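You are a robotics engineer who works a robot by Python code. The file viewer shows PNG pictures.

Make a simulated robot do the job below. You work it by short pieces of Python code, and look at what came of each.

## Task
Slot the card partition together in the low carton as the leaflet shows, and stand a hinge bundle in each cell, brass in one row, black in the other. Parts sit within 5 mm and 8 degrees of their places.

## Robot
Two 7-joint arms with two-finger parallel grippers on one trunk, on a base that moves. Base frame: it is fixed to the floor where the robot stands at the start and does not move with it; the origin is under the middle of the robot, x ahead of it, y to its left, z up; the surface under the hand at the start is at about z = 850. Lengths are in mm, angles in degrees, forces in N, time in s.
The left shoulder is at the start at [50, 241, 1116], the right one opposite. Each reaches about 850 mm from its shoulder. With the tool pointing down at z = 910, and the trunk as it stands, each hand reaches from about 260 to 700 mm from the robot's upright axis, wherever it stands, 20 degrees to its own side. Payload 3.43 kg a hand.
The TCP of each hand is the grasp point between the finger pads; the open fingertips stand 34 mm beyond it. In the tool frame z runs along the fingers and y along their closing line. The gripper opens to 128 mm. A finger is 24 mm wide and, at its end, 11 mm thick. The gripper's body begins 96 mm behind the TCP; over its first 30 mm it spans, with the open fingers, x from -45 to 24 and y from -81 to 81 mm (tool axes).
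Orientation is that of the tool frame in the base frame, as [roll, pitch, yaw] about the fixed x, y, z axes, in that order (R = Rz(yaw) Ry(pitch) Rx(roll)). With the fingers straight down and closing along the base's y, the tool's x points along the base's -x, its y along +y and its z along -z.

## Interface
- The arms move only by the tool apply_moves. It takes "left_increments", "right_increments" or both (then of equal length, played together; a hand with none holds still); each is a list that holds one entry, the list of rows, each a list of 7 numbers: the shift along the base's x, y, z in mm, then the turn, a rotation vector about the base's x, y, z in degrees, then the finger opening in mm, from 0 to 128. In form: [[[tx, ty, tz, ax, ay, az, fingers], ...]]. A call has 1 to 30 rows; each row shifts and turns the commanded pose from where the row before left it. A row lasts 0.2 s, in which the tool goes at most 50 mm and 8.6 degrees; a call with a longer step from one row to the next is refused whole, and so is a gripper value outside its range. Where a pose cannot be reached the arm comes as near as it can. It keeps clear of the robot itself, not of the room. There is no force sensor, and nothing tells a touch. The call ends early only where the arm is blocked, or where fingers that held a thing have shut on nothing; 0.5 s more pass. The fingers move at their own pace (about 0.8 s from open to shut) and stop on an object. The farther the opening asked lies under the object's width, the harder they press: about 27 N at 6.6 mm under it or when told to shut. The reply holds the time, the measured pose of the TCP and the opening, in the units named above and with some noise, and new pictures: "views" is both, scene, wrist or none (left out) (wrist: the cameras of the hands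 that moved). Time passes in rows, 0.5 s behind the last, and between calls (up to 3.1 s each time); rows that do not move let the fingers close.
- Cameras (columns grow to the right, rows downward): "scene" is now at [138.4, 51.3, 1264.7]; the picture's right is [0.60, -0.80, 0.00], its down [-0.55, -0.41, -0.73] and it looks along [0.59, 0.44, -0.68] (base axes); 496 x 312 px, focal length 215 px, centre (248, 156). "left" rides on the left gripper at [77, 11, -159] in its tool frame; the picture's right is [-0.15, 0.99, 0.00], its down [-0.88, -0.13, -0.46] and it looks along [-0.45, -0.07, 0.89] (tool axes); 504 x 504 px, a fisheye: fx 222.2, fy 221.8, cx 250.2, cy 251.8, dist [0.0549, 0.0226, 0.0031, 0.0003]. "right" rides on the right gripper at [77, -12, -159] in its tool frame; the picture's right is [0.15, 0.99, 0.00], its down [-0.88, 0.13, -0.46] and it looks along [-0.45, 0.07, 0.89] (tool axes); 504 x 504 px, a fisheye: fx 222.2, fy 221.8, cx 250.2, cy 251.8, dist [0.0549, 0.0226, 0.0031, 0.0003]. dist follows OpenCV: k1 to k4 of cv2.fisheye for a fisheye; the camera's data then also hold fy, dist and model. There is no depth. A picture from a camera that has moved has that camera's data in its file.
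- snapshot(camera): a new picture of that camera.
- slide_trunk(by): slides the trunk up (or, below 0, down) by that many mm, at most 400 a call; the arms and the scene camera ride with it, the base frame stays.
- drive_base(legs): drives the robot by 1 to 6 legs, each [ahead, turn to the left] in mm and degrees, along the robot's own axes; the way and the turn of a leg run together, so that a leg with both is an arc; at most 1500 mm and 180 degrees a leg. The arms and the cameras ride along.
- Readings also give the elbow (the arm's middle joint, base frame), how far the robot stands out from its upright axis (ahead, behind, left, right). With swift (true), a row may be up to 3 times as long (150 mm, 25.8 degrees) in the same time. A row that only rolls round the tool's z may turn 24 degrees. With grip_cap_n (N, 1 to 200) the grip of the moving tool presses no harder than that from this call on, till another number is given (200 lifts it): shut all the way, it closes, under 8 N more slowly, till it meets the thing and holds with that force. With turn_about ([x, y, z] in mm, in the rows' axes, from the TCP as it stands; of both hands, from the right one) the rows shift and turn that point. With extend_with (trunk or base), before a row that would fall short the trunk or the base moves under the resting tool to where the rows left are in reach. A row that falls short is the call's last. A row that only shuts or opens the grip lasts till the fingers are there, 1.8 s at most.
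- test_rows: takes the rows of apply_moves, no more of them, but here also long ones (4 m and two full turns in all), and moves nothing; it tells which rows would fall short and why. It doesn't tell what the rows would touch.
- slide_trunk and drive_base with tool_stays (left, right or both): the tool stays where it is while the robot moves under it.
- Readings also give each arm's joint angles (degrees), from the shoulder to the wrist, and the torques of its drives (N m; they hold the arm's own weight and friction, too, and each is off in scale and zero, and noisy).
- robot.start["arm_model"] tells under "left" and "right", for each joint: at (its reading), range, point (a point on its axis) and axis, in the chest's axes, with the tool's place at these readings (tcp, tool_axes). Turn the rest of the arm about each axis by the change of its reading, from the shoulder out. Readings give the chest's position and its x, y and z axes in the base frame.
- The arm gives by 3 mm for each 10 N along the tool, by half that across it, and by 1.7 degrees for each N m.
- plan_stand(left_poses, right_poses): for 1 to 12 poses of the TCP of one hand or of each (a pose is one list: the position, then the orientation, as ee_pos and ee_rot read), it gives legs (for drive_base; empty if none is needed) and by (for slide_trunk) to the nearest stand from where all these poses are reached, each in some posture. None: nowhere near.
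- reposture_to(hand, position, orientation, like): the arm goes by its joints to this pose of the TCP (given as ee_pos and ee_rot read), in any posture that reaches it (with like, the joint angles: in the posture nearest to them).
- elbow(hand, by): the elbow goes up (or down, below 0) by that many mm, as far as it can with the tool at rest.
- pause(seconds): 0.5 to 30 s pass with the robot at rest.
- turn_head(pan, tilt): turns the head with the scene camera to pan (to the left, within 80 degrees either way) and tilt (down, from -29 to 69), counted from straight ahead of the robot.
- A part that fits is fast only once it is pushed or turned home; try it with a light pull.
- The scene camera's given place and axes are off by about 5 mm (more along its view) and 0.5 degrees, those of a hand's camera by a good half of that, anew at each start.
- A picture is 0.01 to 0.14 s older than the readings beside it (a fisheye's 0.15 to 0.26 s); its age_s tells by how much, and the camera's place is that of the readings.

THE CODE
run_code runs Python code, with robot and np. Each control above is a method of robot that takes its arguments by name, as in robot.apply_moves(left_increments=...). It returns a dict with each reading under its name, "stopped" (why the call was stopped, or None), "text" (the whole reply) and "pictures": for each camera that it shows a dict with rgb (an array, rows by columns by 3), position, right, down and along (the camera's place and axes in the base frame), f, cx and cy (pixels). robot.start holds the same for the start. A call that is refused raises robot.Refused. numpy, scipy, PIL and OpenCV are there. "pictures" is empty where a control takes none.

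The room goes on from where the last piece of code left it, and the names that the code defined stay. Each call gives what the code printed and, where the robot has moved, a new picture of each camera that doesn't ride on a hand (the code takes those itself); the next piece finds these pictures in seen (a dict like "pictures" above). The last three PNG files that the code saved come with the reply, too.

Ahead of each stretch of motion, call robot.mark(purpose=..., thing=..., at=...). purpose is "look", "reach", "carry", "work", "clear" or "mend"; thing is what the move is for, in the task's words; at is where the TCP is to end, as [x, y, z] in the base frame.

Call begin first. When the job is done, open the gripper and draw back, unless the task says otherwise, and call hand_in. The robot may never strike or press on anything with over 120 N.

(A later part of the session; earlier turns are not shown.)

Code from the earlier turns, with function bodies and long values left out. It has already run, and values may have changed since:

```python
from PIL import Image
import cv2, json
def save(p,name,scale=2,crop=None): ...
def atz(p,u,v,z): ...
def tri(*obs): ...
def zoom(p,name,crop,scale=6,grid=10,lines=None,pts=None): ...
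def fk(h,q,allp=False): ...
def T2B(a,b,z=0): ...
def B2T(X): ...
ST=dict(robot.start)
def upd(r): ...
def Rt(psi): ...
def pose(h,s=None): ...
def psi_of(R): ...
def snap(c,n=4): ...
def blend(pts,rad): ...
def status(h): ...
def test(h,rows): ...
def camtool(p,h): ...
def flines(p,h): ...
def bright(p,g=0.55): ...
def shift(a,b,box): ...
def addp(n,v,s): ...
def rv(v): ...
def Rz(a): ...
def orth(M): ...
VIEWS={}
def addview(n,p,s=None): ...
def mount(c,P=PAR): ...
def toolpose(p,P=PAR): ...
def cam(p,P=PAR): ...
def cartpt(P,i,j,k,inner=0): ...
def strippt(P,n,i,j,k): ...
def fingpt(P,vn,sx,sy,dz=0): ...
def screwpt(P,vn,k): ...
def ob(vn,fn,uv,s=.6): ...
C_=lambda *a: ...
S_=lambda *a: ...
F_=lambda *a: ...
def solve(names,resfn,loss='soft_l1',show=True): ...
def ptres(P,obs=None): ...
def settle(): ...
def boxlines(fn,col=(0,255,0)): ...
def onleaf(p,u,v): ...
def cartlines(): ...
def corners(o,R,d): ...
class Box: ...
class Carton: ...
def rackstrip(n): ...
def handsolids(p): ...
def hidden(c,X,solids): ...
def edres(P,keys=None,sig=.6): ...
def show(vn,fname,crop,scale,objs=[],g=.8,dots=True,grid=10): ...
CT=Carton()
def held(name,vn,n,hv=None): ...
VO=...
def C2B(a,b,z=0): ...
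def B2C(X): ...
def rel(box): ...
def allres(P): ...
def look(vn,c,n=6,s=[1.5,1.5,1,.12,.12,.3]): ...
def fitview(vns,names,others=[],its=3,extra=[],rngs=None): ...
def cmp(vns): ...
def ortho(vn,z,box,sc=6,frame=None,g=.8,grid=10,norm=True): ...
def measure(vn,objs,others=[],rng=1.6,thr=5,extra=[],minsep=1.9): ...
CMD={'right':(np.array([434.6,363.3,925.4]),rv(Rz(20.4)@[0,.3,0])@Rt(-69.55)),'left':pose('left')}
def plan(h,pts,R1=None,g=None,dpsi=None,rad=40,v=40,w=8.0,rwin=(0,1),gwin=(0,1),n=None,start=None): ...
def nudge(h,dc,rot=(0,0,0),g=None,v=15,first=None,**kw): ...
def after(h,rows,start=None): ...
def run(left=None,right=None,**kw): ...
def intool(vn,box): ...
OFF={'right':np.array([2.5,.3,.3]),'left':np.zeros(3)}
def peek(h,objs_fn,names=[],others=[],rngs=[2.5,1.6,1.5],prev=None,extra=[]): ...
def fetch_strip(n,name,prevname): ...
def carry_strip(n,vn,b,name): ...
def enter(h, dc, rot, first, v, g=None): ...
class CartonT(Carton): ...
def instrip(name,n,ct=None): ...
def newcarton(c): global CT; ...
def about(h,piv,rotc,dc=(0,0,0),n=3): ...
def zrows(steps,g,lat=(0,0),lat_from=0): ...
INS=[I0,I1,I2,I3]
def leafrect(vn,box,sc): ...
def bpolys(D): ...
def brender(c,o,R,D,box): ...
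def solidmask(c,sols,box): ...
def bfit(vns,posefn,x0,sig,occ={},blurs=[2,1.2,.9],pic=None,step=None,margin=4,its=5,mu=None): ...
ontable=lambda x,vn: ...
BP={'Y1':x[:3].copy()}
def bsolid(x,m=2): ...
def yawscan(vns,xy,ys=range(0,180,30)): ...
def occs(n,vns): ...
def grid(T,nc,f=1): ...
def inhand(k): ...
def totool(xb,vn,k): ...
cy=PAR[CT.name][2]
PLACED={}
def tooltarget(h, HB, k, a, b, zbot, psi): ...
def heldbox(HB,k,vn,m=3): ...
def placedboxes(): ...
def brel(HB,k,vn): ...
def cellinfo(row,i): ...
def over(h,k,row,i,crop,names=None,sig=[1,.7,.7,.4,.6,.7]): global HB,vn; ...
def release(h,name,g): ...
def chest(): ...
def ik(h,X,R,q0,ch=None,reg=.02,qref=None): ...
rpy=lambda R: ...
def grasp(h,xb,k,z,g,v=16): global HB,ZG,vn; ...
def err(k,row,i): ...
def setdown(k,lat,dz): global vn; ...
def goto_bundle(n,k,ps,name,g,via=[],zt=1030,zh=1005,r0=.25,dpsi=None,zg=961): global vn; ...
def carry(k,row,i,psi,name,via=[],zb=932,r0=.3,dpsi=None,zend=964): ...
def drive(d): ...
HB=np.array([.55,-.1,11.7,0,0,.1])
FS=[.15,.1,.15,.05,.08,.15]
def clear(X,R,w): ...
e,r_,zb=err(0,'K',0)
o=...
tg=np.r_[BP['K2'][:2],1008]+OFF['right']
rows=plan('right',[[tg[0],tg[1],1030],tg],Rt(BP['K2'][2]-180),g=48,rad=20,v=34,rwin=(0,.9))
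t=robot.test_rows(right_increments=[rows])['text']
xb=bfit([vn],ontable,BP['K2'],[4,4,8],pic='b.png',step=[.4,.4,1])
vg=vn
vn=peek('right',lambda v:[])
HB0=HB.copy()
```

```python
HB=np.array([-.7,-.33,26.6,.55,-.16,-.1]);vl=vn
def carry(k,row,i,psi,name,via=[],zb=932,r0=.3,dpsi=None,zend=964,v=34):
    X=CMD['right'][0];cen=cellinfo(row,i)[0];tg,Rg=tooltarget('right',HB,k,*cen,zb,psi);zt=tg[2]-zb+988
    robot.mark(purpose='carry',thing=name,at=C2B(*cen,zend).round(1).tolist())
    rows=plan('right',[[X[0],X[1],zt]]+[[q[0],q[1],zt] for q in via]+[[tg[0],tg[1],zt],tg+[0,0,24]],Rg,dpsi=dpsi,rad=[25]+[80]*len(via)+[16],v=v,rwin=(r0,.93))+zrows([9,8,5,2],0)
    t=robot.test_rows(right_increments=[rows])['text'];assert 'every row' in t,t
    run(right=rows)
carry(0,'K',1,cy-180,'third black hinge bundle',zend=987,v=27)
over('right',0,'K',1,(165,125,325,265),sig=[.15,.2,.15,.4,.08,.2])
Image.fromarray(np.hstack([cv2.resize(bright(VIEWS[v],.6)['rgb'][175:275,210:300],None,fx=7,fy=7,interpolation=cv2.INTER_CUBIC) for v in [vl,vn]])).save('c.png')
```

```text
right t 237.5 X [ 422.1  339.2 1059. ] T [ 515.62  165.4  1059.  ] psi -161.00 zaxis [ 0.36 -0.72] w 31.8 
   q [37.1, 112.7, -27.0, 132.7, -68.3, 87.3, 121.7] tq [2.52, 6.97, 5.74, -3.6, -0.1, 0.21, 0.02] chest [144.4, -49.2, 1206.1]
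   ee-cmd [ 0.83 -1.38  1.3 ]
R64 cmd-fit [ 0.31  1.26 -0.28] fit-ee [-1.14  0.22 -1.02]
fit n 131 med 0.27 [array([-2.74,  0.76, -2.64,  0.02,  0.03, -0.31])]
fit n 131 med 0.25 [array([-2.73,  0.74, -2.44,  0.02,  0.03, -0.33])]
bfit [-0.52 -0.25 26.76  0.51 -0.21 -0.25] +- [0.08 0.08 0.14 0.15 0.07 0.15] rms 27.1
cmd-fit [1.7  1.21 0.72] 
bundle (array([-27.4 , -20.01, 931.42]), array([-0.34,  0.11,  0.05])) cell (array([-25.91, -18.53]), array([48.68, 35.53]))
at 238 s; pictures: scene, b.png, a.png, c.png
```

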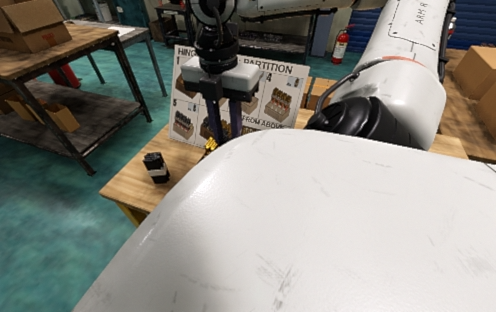

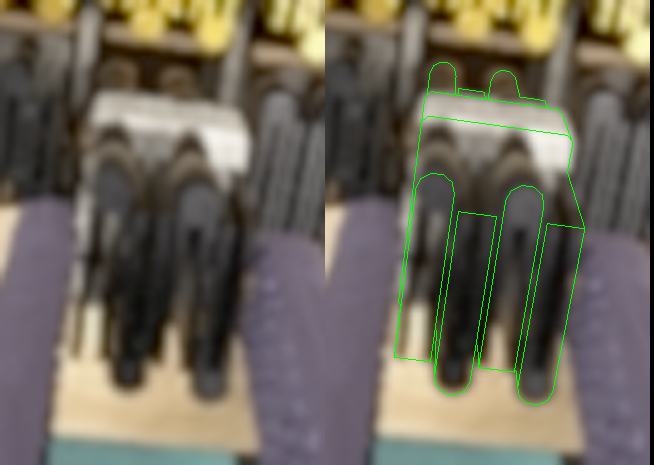

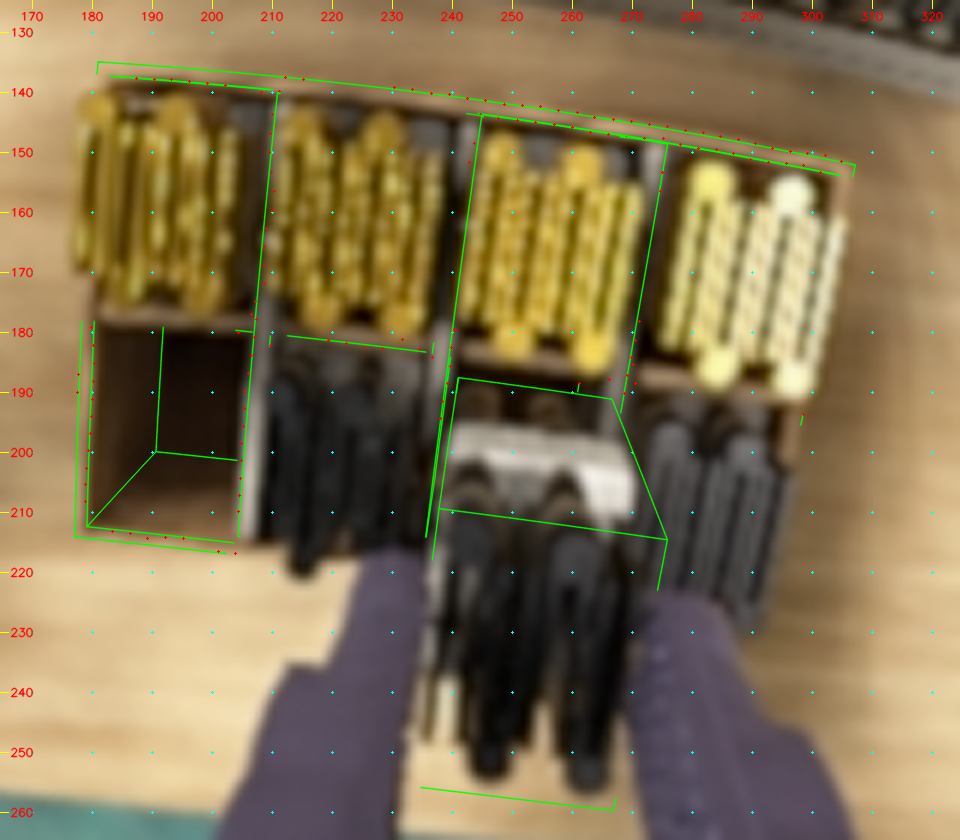

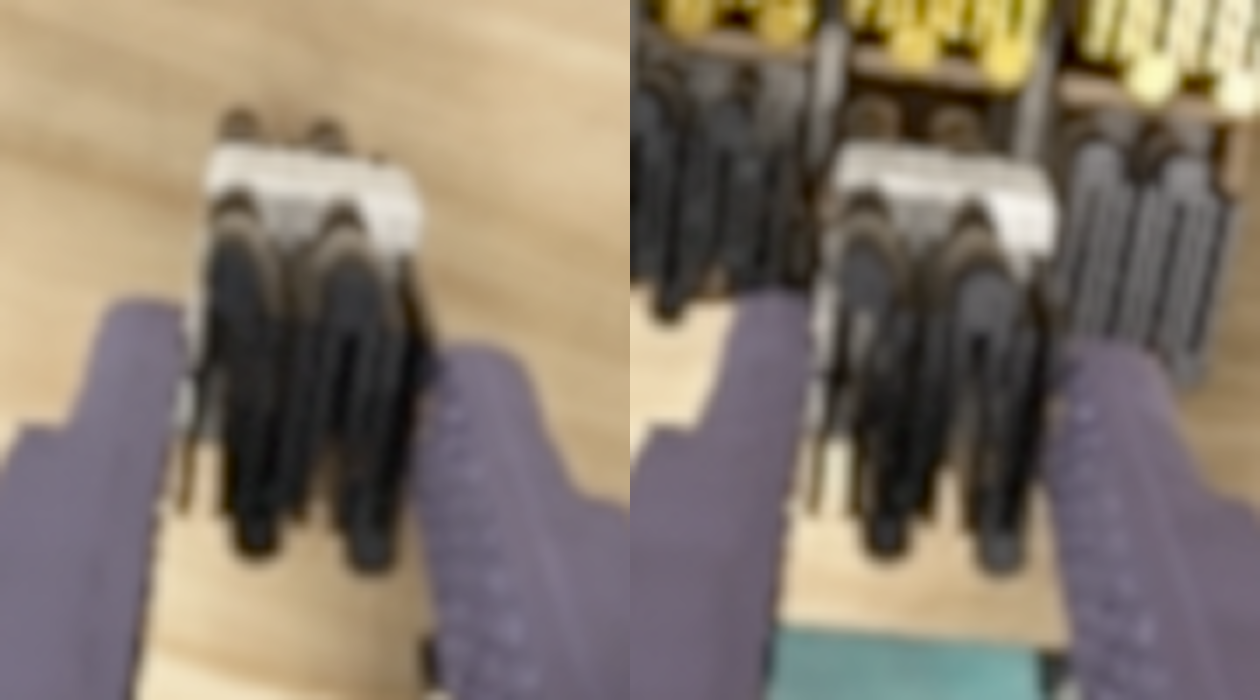

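```python
OFF['right']=np.array([1.5,.8,.6]);FS2=[.05,.05,.05,.05,.03,.05]
run(right=nudge('right',[1.1,1.3,-3.5],n=2));over('right',0,'K',1,(165,125,325,265),names=[],sig=FS2)
e,r_,zb=err(0,'K',1)
if -1.3<e[0]<.8 and abs(e[1])<.7:
    run(right=zrows([1.5,2,2,2.5,2],0));over('right',0,'K',1,(165,125,325,265),names=[],sig=FS2)
```

```text
right t 238.8 X [ 421.1  341.6 1056.5] T [ 515.55  168.   1056.5 ] psi -161.00 zaxis [ 0.36 -0.72] w 31.8 
   q [36.7, 112.4, -27.4, 132.5, -69.0, 86.9, 121.6] tq [2.92, 7.61, 5.33, -3.75, -0.11, 0.09, -0.06] chest [144.4, -49.1, 1206.1]
   ee-cmd [-0.78 -0.57  2.3 ]
R65 cmd-fit [ 1.72  0.82 -0.21] fit-ee [-1.04 -0.16 -2.09]
fit n 126 med 0.26 [array([-0.6 , -1.29, -1.44,  0.02,  0.01, -0.12])]
bfit [-0.5  -0.24 26.77  0.5  -0.22 -0.25] +- [0.04 0.04 0.05 0.05 0.03 0.05] rms 26.6
cmd-fit [1.92 0.71 0.41] 
bundle (array([-26.31, -18.18, 928.22]), array([-0.34,  0.11,  0.09])) cell (array([-25.91, -18.53]), array([48.68, 35.53]))
right t 240.7 X [ 424.1  341.4 1046.4] T [ 518.28  166.74 1046.4 ] psi -161.00 zaxis [ 0.36 -0.72] w 31.8 
   q [36.6, 112.6, -29.4, 133.2, -70.3, 85.0, 121.6] tq [2.65, 7.0, 5.78, -3.33, -0.16, 0.2, 0.02] chest [144.4, -49.2, 1206.1]
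   ee-cmd [ 2.22 -0.77  2.2 ]
R66 cmd-fit [ 0.74  1.34 -0.41] fit-ee [-2.86 -0.47 -1.79]
fit n 125 med 0.23 [array([-1.2 , -0.26, -2.13,  0.01,  0.01, -0.21])]
bfit [-0.49 -0.23 26.79  0.49 -0.23 -0.25] +- [0.04 0.04 0.05 0.05 0.03 0.05] rms 27.5
cmd-fit [1.38 1.55 0.2 ] 
bundle (array([-26.1 , -19.17, 918.41]), array([-0.35,  0.13,  0.09])) cell (array([-25.91, -18.53]), array([48.68, 35.53]))
at 241 s; pictures: scene, b.png, a.png
```

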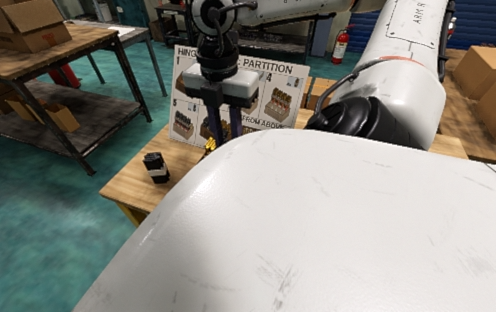

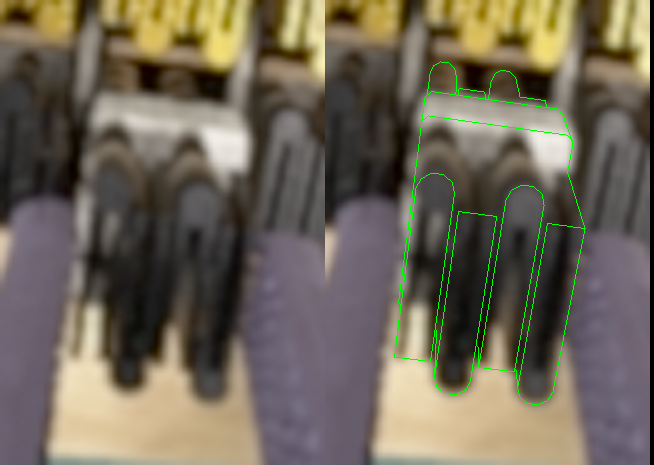

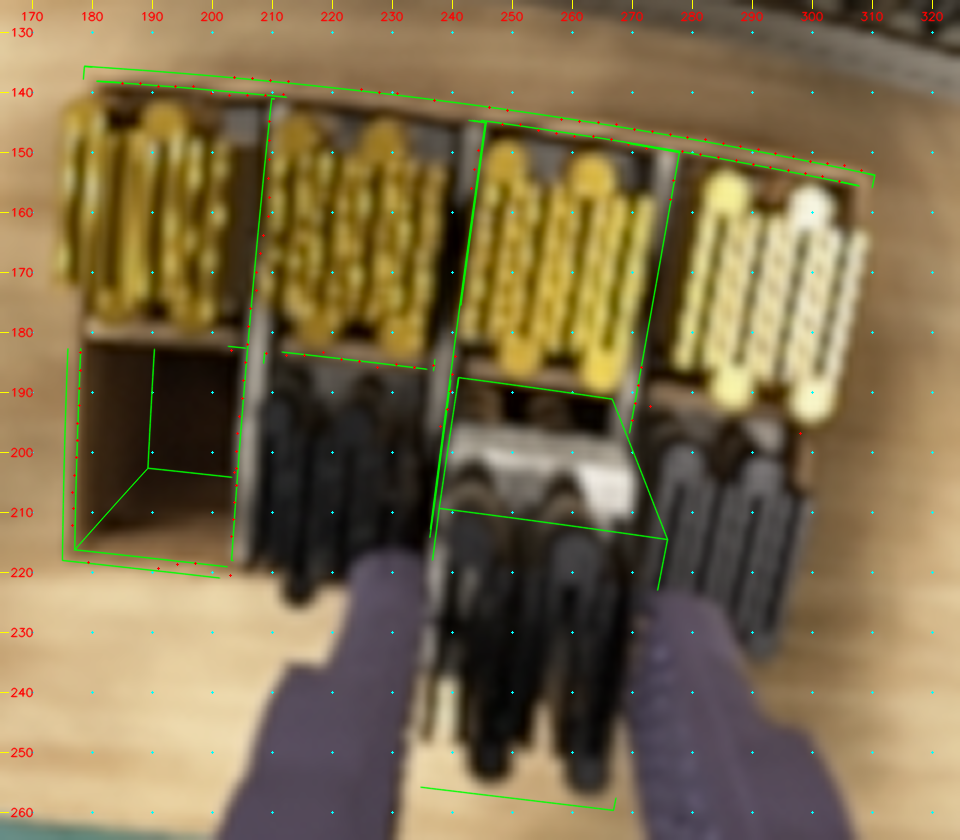

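```python
e,r_,zb=err(0,'K',1)
o,dt=setdown(0,-e*.8,987.6-toolpose(VIEWS[vn])[0][2]);v1=vn
assert o[2]<864
run(right=[[0,0,0,0,0,0,28]]*3,grip_cap_n=2)
vn=peek('right',lambda v:[])
Image.fromarray(np.hstack([cv2.resize(bright(VIEWS[v],.55)['rgb'][130:285,150:335],None,fx=4,fy=4,interpolation=cv2.INTER_CUBIC) for v in [v1,vn]])).save('c.png')
```

```text
right t 243.1 X [422.7 340.9 988.9] T [516.79 166.78 988.9 ] psi -161.00 zaxis [ 0.36 -0.72] w 31.8 
   q [32.6, 110.7, -37.8, 135.2, -79.6, 76.1, 123.6] tq [3.15, 8.01, 5.49, -2.51, -0.05, 0.14, -0.01] chest [144.5, -49.1, 1206.1]
   ee-cmd [ 0.84 -1.8   1.1 ]
R67 cmd-fit [ 1.21  1.61 -0.37] fit-ee [-2.15  0.29 -1.03]
fit n 105 med 0.2 [array([-1.28, -0.15, -3.33, -0.01, -0.02, -0.5 ])]
set [-26.67 -18.3  861.45] [-0.33  0.13 -0.19] cmd-fit [2.15 1.5  0.76] dtq [ 0.51  1.33 -0.07  1.24  0.02  0.    0.02]
STOPPED stopped in row 3 (right hand): the held thing left the tool; the commanded pose is now the measured one
right t 245.0 X [422.9 341.4 990.1] T [517.16 167.17 990.1 ] psi -160.90 zaxis [ 0.29 -0.53] w 27.9 
   q [32.7, 111.0, -38.1, 135.4, -79.6, 75.7, 123.6] tq [1.56, 6.74, 4.02, -1.92, -0.13, 0.19, -0.01] chest [144.2, -49.5, 1206.1]
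   ee-cmd [0. 0. 0.]
R68 cmd-fit [1.62 0.83 1.14] fit-ee [-1.52 -0.73 -1.04]
at 245 s; pictures: scene, c.png
```

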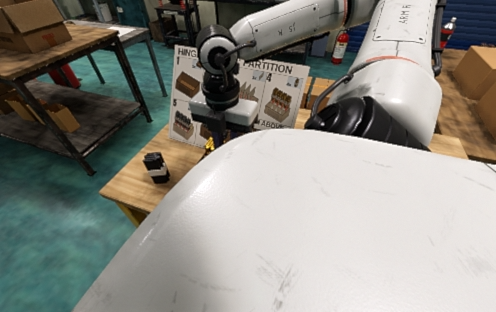

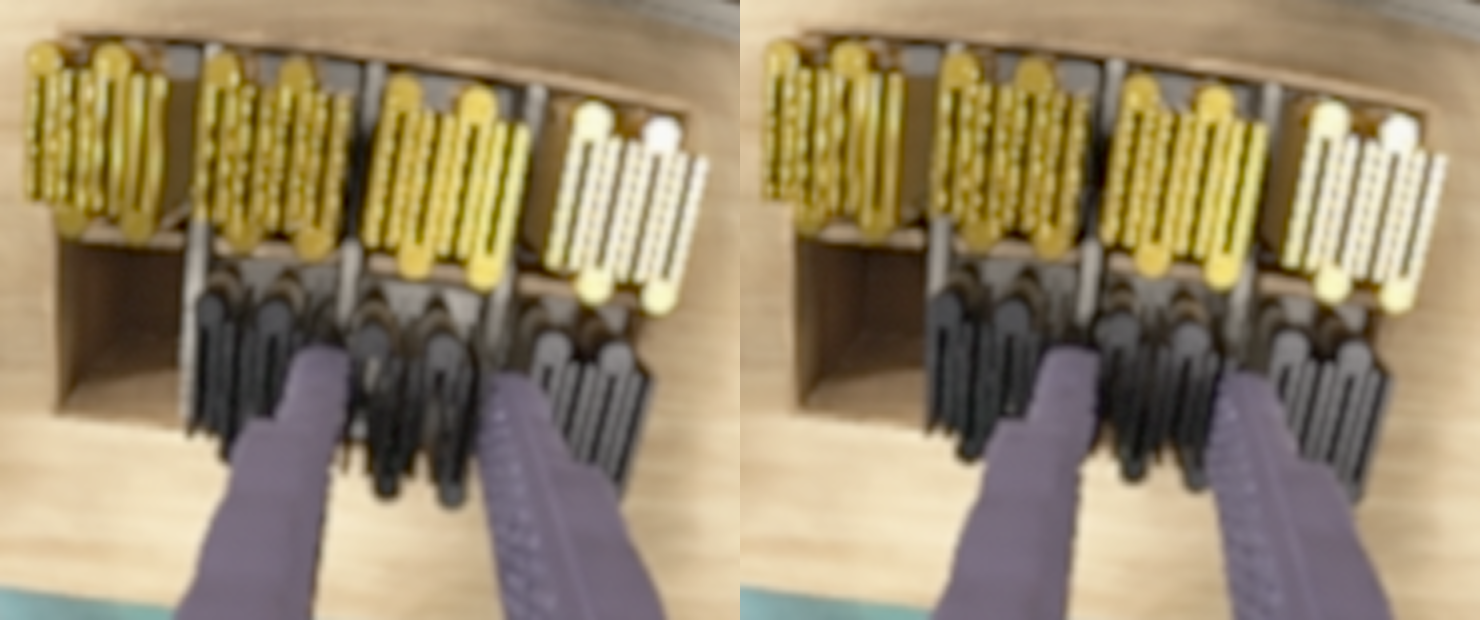

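```python
PLACED['K2']=[o[0],o[1],0]
VO[vn]=[CT]+INS;fitview([vn],[],placedboxes());d=CMD['right'][0]-toolpose(VIEWS[vn])[0];print(d)
OFF['right']=np.array([2.0,.5,1.5])
X=CMD['right'][0];tg=np.r_[BP['K1'][:2],1006]+OFF['right'];ps=BP['K1'][2]
robot.mark(purpose='reach',thing='fourth black hinge bundle',at=[*BP['K1'][:2].round(1).tolist(),977])
rows=plan('right',[[X[0],X[1],1030],[tg[0],tg[1],1030],tg],Rt(ps),g=48,rad=[25,22],v=34,rwin=(.12,.95),gwin=(.2,.6))
t=robot.test_rows(right_increments=[rows])['text'];assert 'every row' in t,t
run(right=rows,grip_cap_n=200)
vn=peek('right',lambda v:[]);xb=bfit([vn],ontable,BP['K1'],[4,4,8],pic='b.png',step=[.4,.4,1]);print(totool(xb,vn,0));save(VIEWS[vn],'a.png',2)
```

```text
fit n 105 med 0.19 [array([-1.81, -0.67, -1.23, -0.09,  0.02, -0.44])]
[3.29 0.7  3.2 ]
Traceback (most recent call last):
  File "code91", line 8, in <module>
    t=robot.test_rows(right_increments=[rows])['text'];assert 'every row' in t,t
                                                              ^^^^^^^^^^^^^^^^
AssertionError: right hand would fall short: row 10, 11 (row 10: joint 3, 7 at its end (1 is at the shoulder); short by 19.0 mm and 6.0 degrees; another posture of the arm reaches the last pose; with extend_with the robot looks for a place from which the rows are in reach)
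at 245 s; pictures: scene
```

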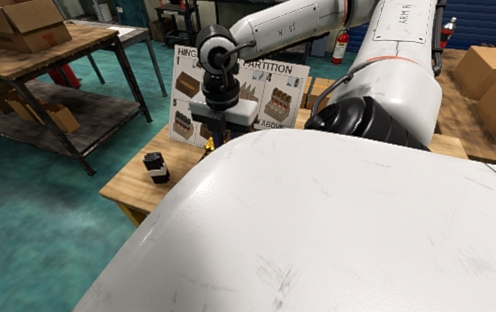

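```python
ps=BP['K1'][2]-180;OFF['right']=np.array([2.5,.3,2.3]);tg=np.r_[BP['K1'][:2],1006]+OFF['right']
rows=plan('right',[[X[0],X[1],1030],[tg[0],tg[1],1030],tg],Rt(ps),g=48,rad=[25,22],v=34,w=8.5,rwin=(.05,.98),gwin=(.2,.6))
t=robot.test_rows(right_increments=[rows])['text'];assert 'every row' in t,t
run(right=rows,grip_cap_n=200)
vn=peek('right',lambda v:[]);xb=bfit([vn],ontable,BP['K1'],[4,4,8],pic='b.png',step=[.4,.4,1]);print(totool(xb,vn,0));save(VIEWS[vn],'a.png',2)
```

```text
right t 250.0 X [ 314.6  519.3 1007. ] T [ 479.8   372.07 1007.  ] psi -42.80 zaxis [-0.08  0.21] w 47.7 
   q [72.8, 60.2, -60.1, 96.1, -97.2, 105.4, 6.4] tq [9.52, 1.97, 5.59, 0.21, -0.01, 0.07, 0.02] chest [144.2, -49.4, 1205.2]
   ee-cmd [ 1.25  0.11 -1.3 ]
R69 cmd-fit [1.46 0.6  2.15] fit-ee [-2.71 -0.3  -0.95]
bfit [308.98 518.97 137.12] +- [0.08 0.07 0.24] rms 19.7
[ 2.17 -1.81 56.13  0.11 -0.22  0.04]
at 251 s; pictures: scene, b.png, a.png
```

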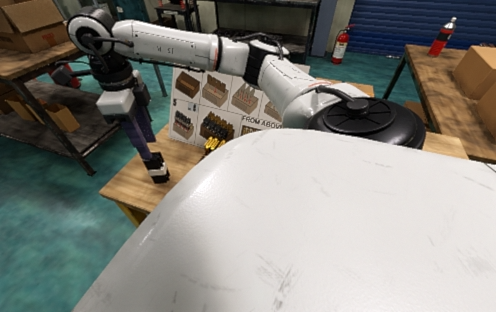

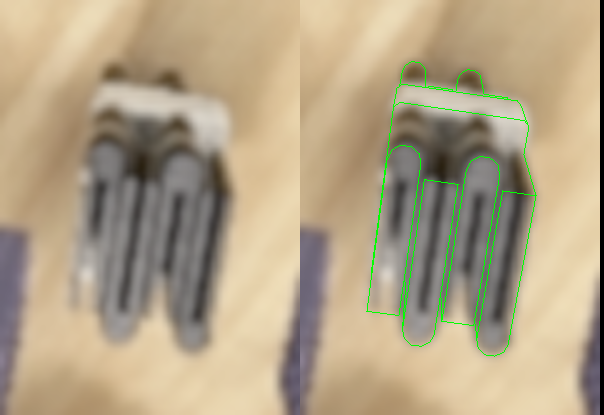

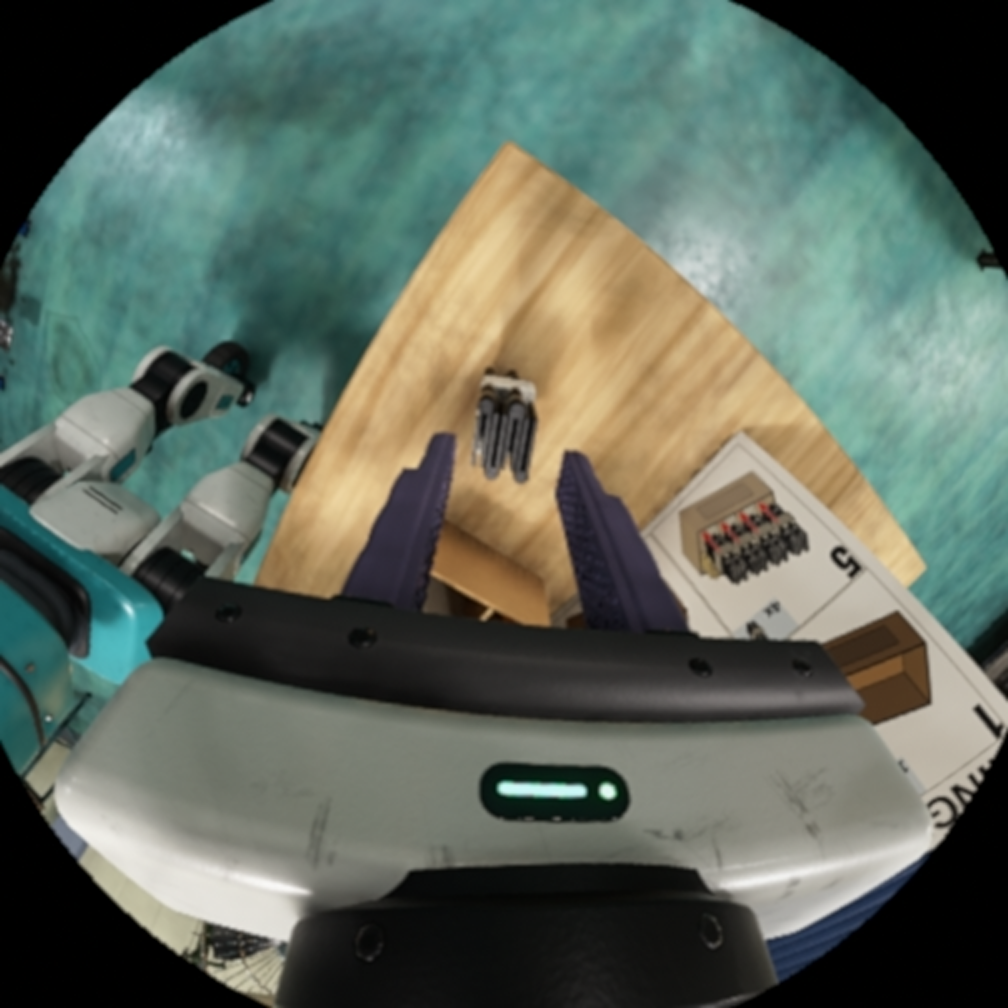

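```python
print(B2T(ST['right_elbow']))
X=CMD['right'][0];c3=C2B(*cellinfo('K',3)[0],0)+OFF['right']
A=plan('right',[X+[0,0,-30]],n=1);st=after('right',A)
B=plan('right',[[X[0],X[1],1117],[c3[0],c3[1],1117],[c3[0],c3[1],989]],Rt(cy),start=st,rad=[25,16],v=40,w=8.5,rwin=(.2,.68))
test('right',A+B)
```

```text
[ 617.87  112.55 1168.5 ]
19 rows: every row is in reach
at 251 s; pictures: scene
```

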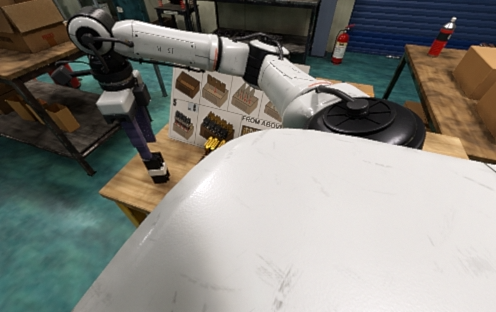

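```python
OFF['right']=np.array([1.8,.5,2.2])
grasp('right',xb,0,977,44);vg=vn
robot.mark(purpose='carry',thing='fourth black hinge bundle',at=C2B(*cellinfo('K',3)[0],987).round(1).tolist())
run(right=zrows([-2,-4,-4],0))
vn=peek('right',lambda v:[]);HB0=HB.copy();h_=bfit([vn],inhand(0),HB,[1,.5,2,.5,1,1],pic='b.png',step=[.4,.4,.6,.4,.4,1],blurs=[1.2,.9]);print(HB0)
Image.fromarray(np.hstack([cv2.resize(bright(VIEWS[v],.6)['rgb'][175:275,210:300],None,fx=7,fy=7,interpolation=cv2.INTER_CUBIC) for v in [vg,vn]])).save('a.png')
```

```text
right t 251.4 X [310.7 518.6 979.3] T [475.91 372.81 979.3 ] psi -42.70 zaxis [-0.08  0.21] w 44.7 
   q [69.7, 60.1, -61.2, 96.4, -99.0, 101.8, 6.5] tq [9.66, 2.13, 5.57, 0.34, -0.13, 0.01, -0.02] chest [143.3, -47.9, 1205.5]
   ee-cmd [ 0.26 -0.97  0.15]
R70 cmd-fit [1.75 0.61 1.73] fit-ee [-2.11  0.15 -1.68]
bfit [309.28 518.85 137.45] +- [0.06 0.06 0.19] rms 20.2
in tool [-0.6   0.27 27.39  0.11 -0.2  -0.22]
right t 252.8 X [311.  519.1 979.2] T [476.37 373.17 979.2 ] psi -42.80 zaxis [-0.08  0.21] w 32.0 
   q [69.7, 60.1, -61.2, 96.2, -99.0, 101.8, 6.4] tq [9.8, 1.88, 5.54, 0.12, 0.07, 0.08, -0.06] chest [143.3, -47.8, 1205.5]
   ee-cmd [ 0.56 -0.47  0.05]
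right t 253.9 X [310.7 520.2 988.4] T [476.49 374.3  988.4 ] psi -42.80 zaxis [-0.08  0.21] w 32.0 
   q [70.8, 59.8, -60.8, 96.0, -98.5, 103.1, 6.5] tq [12.43, 1.38, 7.25, 0.43, 0.06, 0.27, -0.07] chest [144.9, -49.5, 1205.3]
   ee-cmd [ 0.26  0.63 -0.75]
R71 cmd-fit [1.4  0.2  2.08] fit-ee [-1.46 -0.84 -1.23]
bfit [-1.42 -0.21 29.13 -0.06  0.27 -0.04] +- [0.31 0.1  0.72 0.15 0.22 0.26] rms 23.0
[-0.6   0.   27.39  0.   -0.2  -0.  ]
at 254 s; pictures: scene, b.png, a.png
```

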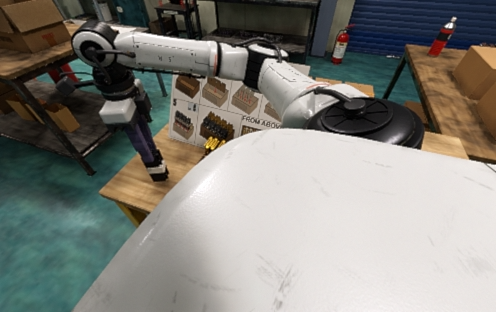

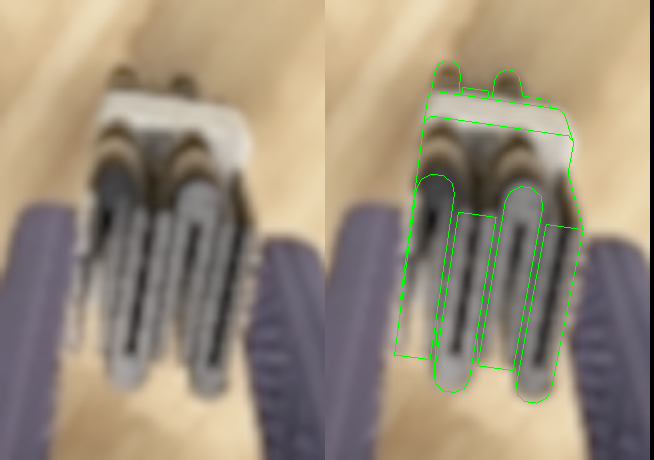

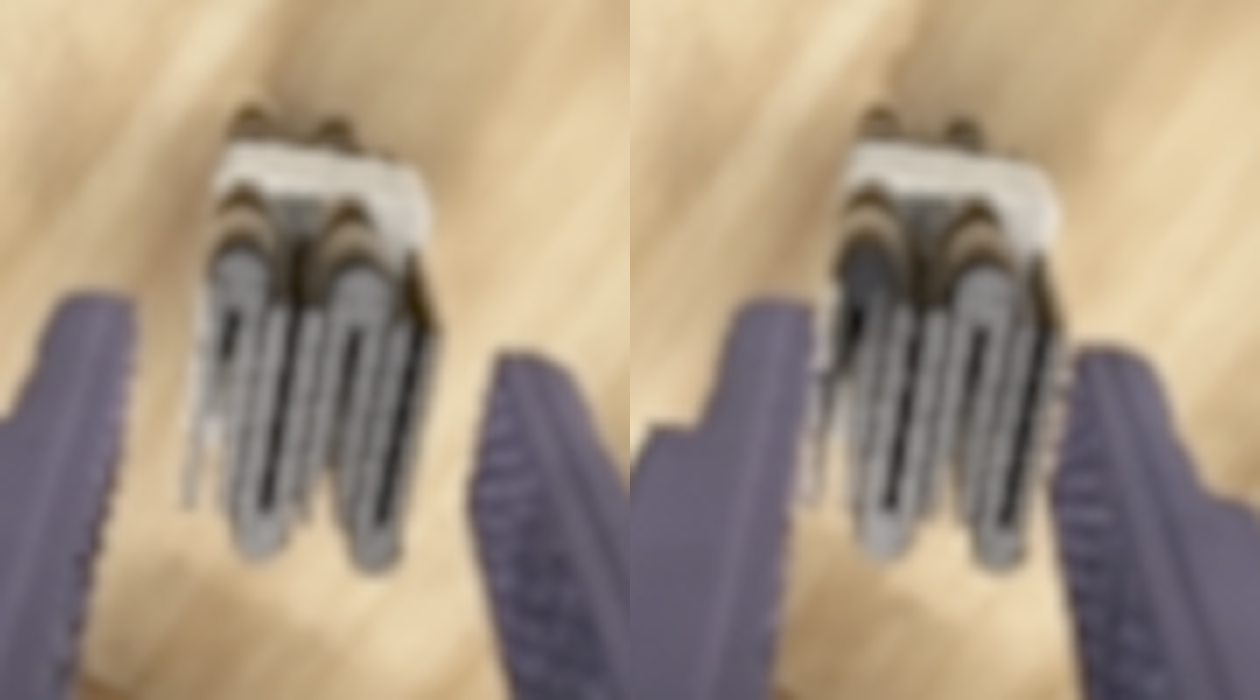

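```python
HB=np.array([-.6,-.21,27.5,-.06,-.2,0.]);vl=vn
carry(0,'K',3,cy,'fourth black hinge bundle',zend=987,v=27,r0=.2)
over('right',0,'K',3,(165,165,325,285),sig=[.15,.2,.15,.4,.08,.2]);print(B2T(ST['right_elbow']))
Image.fromarray(np.hstack([cv2.resize(bright(VIEWS[v],.6)['rgb'][175:275,210:300],None,fx=7,fy=7,interpolation=cv2.INTER_CUBIC) for v in [vl,vn]])).save('c.png')
```

```text
right t 258.0 X [ 396.3  415.  1061.1] T [ 518.7   245.41 1061.1 ] psi 18.90 zaxis [-0.47 -0.16] w 32.0 
   q [96.8, 85.7, -79.3, 118.7, -80.6, 104.8, -53.8] tq [6.48, -1.94, 6.49, -2.1, -0.11, 0.02, -0.07] chest [144.9, -49.6, 1205.7]
   ee-cmd [0.41 0.51 0.6 ]
R72 cmd-fit [1.71 0.72 1.62] fit-ee [-1.62 -0.93 -2.02]
fit n 106 med 0.5 [array([ 0.59,  0.67, -0.27, -0.02,  0.03, -0.17])]
fit n 106 med 0.5 [array([ 0.65,  0.49, -0.26, -0.03,  0.03, -0.17])]
bfit [-0.63 -0.2  27.53  0.83 -0.22 -0.05] +- [0.09 0.09 0.14 0.17 0.07 0.17] rms 21.1
cmd-fit [0.59 0.01 1.45] 
bundle (array([-25.53,  58.04, 932.72]), array([-0.82,  0.42, -0.2 ])) cell (array([-25.83,  59.25]), array([48.85, 35.95]))
[ 663.6    -8.58 1215.5 ]
at 258 s; pictures: scene, b.png, a.png, c.png
```

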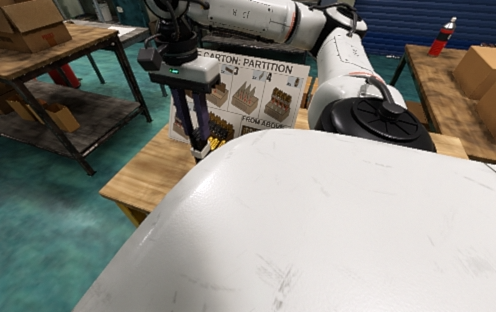

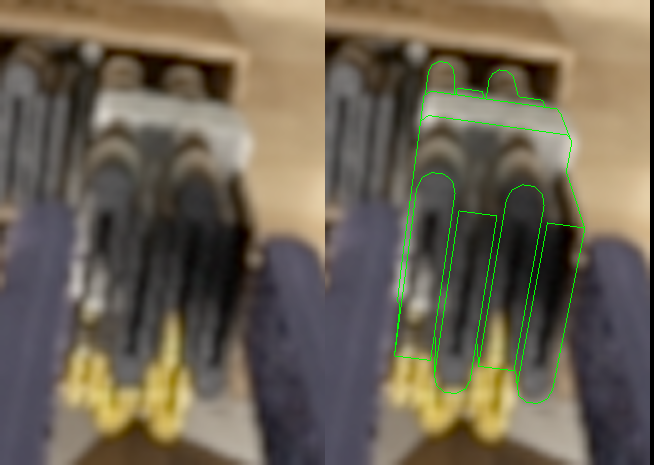

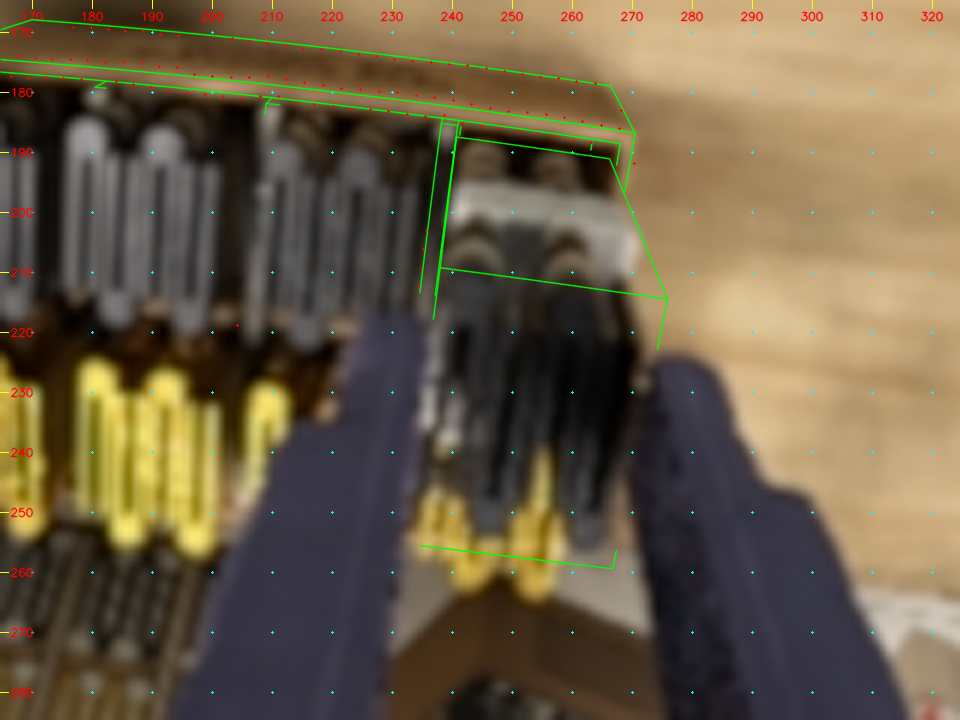

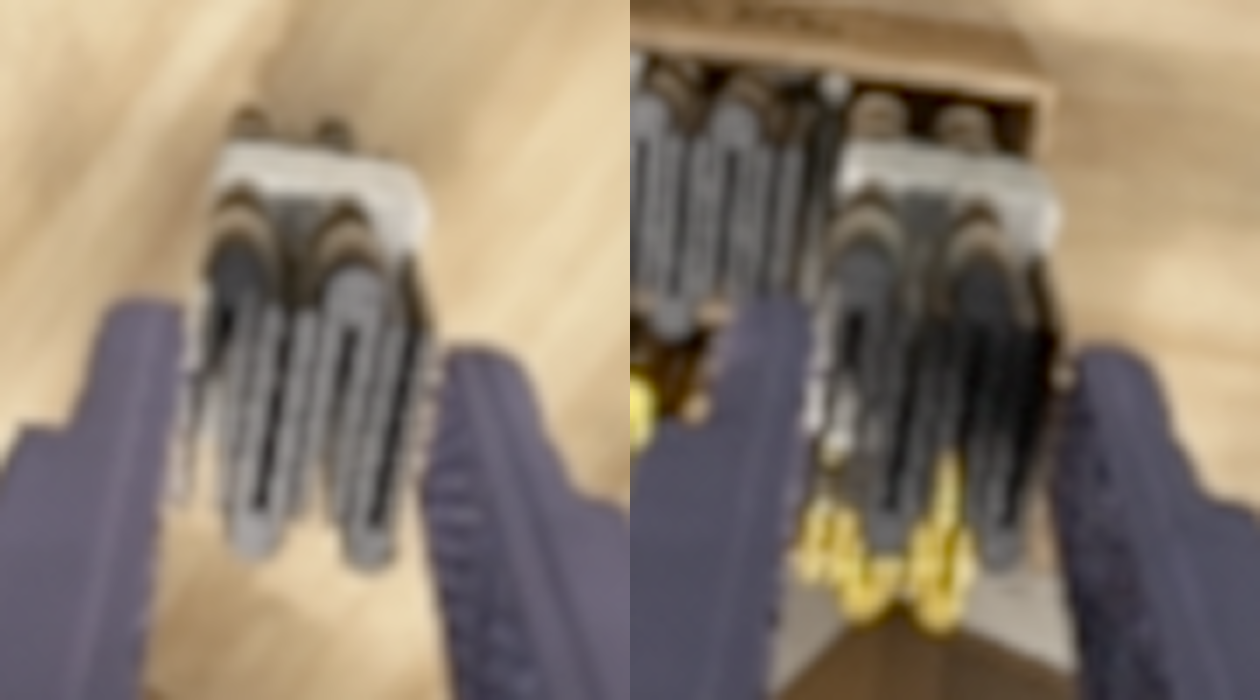

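```python
HB=np.array([-.6,-.21,27.5,-.06,-.2,0.])
print(vn, CMD['right'], OFF['right'])
print(err(0,'K',3))
```

```text
R72 (array([ 395.89,  414.49, 1060.5 ]), array([[-0.95, -0.33, -0.  ],
       [-0.33,  0.95, -0.  ],
       [ 0.  , -0.  , -1.  ]])) [1.8 0.5 2.2]
(array([0.24, 0.33]), array([ 0.08,  0.44, -0.25]), np.float64(932.746443552119))
at 258 s; pictures: none, as the robot has not moved
```

```python
print(FS2)
over('right',0,'K',3,(165,165,325,285),names=[],sig=[.3,.3,.2,.15,.15,.2])
print(HB, err(0,'K',3))
```

```text
[0.05, 0.05, 0.05, 0.05, 0.03, 0.05]
R73 cmd-fit [1.55 0.55 1.7 ] fit-ee [-1.77 -1.17 -2.  ]
fit n 109 med 0.5 [array([ 0.41,  0.39, -0.09, -0.03,  0.04, -0.16])]
bfit [-0.65 -0.32 27.57  0.1  -0.29 -0.12] +- [0.13 0.09 0.19 0.13 0.13 0.17] rms 20.3
cmd-fit [ 0.51 -0.17  1.48] 
bundle (array([-25.25,  59.32, 932.65]), array([-0.08,  0.35, -0.12])) cell (array([-25.83,  59.25]), array([48.85, 35.95]))
[-0.65 -0.32 27.57  0.1  -0.29 -0.12] (array([0.58, 0.07]), array([-0.08,  0.35, -0.12]), np.float64(932.6462591884299))
at 259 s; pictures: scene, b.png, a.png
```

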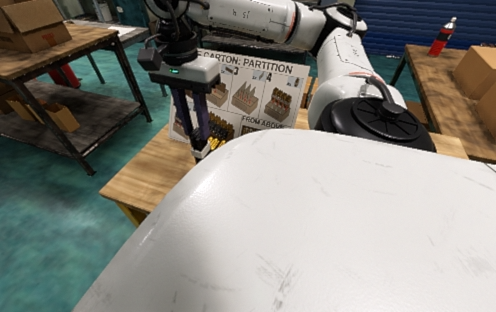

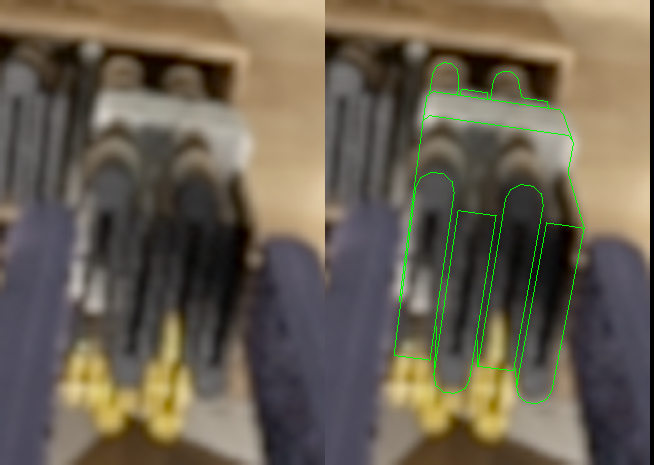

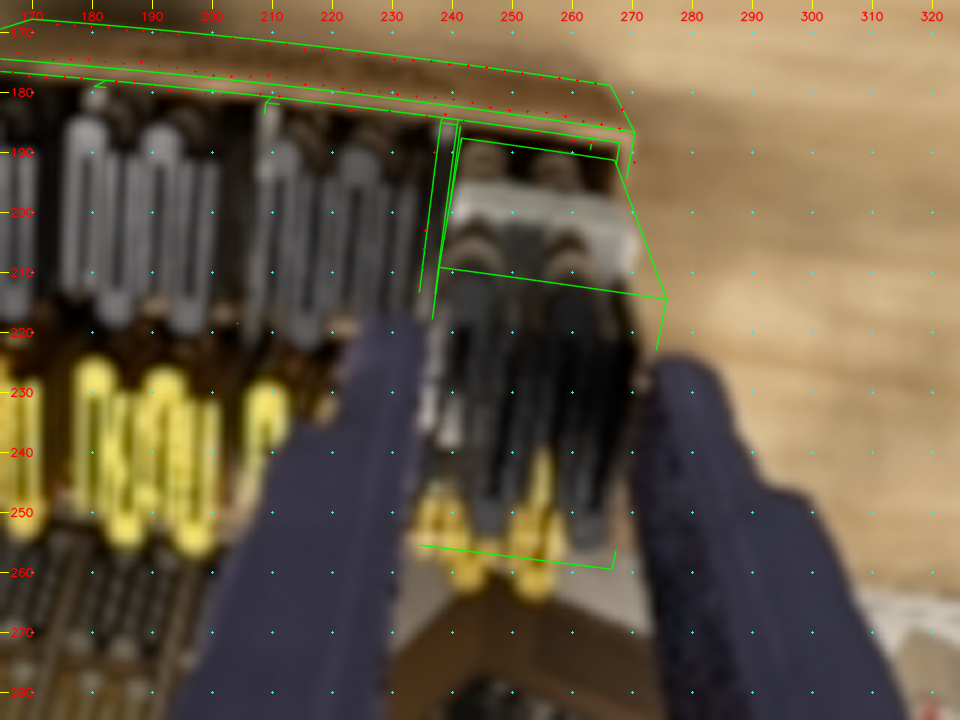

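```python
X=CMD['right'][0]
robot.mark(purpose='carry',thing='fourth black hinge bundle',at=[round(X[0],1),round(X[1],1),989.0])
t0=np.array(ST['right_joint torques'])
run(right=zrows([2,3,2,2,1.5,2,2],0))
print('dtq',np.array(ST['right_joint torques'])-t0)
over('right',0,'K',3,(165,165,325,285),names=[],sig=[.3,.3,.3,.15,.15,.2])
e,r_,zb=err(0,'K',3);print(HB,e,r_,zb)
```

```text
right t 260.6 X [ 395.3  414.1 1043.9] T [ 517.44  244.93 1043.9 ] psi 18.90 zaxis [-0.47 -0.16] w 32.0 
   q [95.0, 86.3, -80.3, 119.4, -82.0, 102.3, -53.9] tq [6.59, -1.71, 6.78, -1.55, -0.11, 0.16, 0.01] chest [144.9, -49.6, 1205.7]
   ee-cmd [-0.59 -0.39 -2.1 ]
dtq [-0.2   0.57  0.19  0.27 -0.04  0.03  0.01]
R74 cmd-fit [1.99 0.65 2.63] fit-ee [-1.5  -0.37 -0.73]
fit n 119 med 0.35 [array([ 0.72,  0.4 ,  0.48, -0.03,  0.06, -0.17])]
bfit [-0.61 -0.69 27.63  0.18 -0.31 -0.15] +- [0.14 0.1  0.27 0.13 0.13 0.17] rms 21.8
cmd-fit [ 1.26 -0.67  2.45] 
bundle (array([-25.75,  59.55, 917.12]), array([-0.15,  0.31, -0.17])) cell (array([-25.83,  59.25]), array([48.85, 35.95]))
[-0.61 -0.69 27.63  0.18 -0.31 -0.15] [0.08 0.31] [-0.15  0.31 -0.17] 917.1224667786935
at 261 s; pictures: scene, b.png, a.png
```

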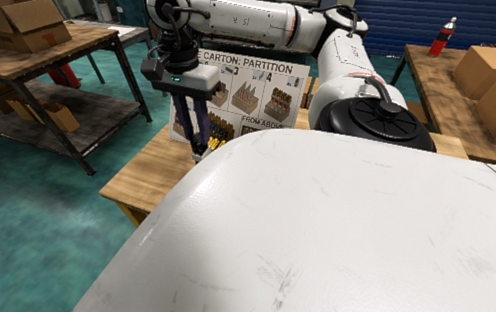

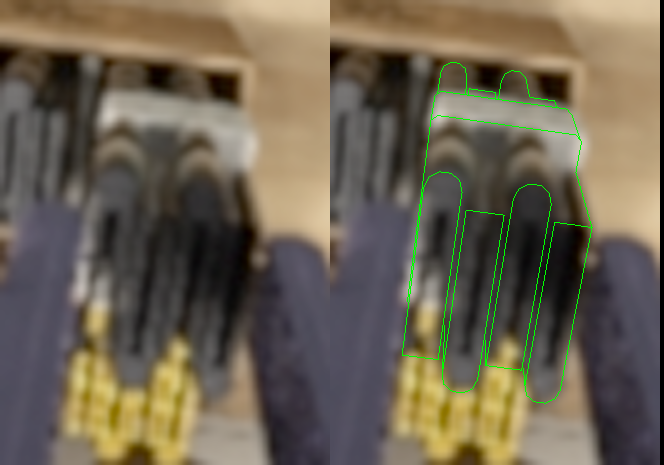

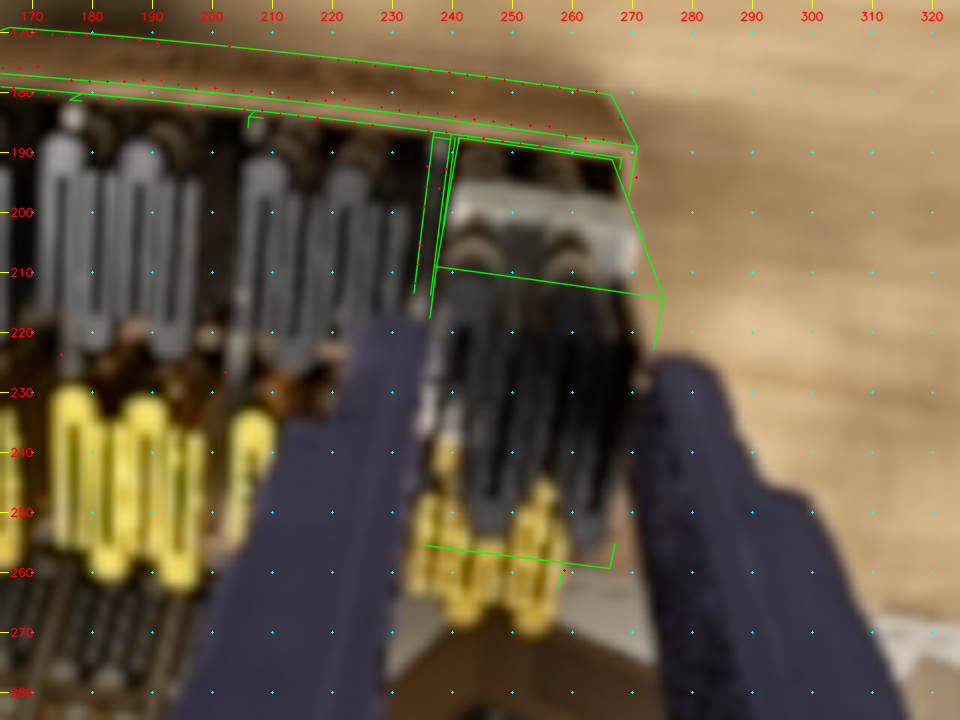

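```python
dz=987.5-toolpose(VIEWS[vn])[0][2];print(dz, PLACED)
o,dt=setdown(0,-e*.5,dz)
show(vn,'a.png',(120,150,330,330),5,VO[vn]+placedboxes())
```

```text
-56.05182033054325 {'Y2': [25.8, -58, 0], 'Y3': [26.4, -18.2, 0], 'Y4': [np.float64(25.957410190929867), np.float64(59.172842578990874), 0], 'Y1': [np.float64(27.315648355597425), np.float64(19.40318773566321), 0], 'K4': [np.float64(-26.23466619483319), np.float64(19.559017330855777), 0], 'K3': [np.float64(-25.16561482978144), np.float64(-58.49501778167117), 0], 'K2': [np.float64(-26.668289765202974), np.float64(-18.300809812857533), 0]}
right t 263.0 X [395.  414.6 989.3] T [517.34 245.51 989.3 ] psi 18.90 zaxis [-0.47 -0.16] w 32.0 
   q [88.3, 87.8, -84.4, 121.2, -87.6, 93.1, -54.6] tq [6.23, -1.17, 6.67, -1.01, -0.09, 0.07, 0.04] chest [144.9, -49.6, 1205.7]
   ee-cmd [-0.9   0.27 -0.65]
R75 cmd-fit [2.26 0.24 1.84] fit-ee [-1.56 -0.92 -0.99]
fit n 133 med 0.34 [array([ 1.57,  0.38, -0.21, -0.04,  0.1 , -0.27])]
set [-25.72  59.97 862.49] [-0.18  0.38 -0.26] cmd-fit [ 1.26 -1.33  1.03] dtq [-0.7   1.03  0.21  0.56  0.03  0.01  0.  ]
at 263 s; pictures: scene, a.png
```

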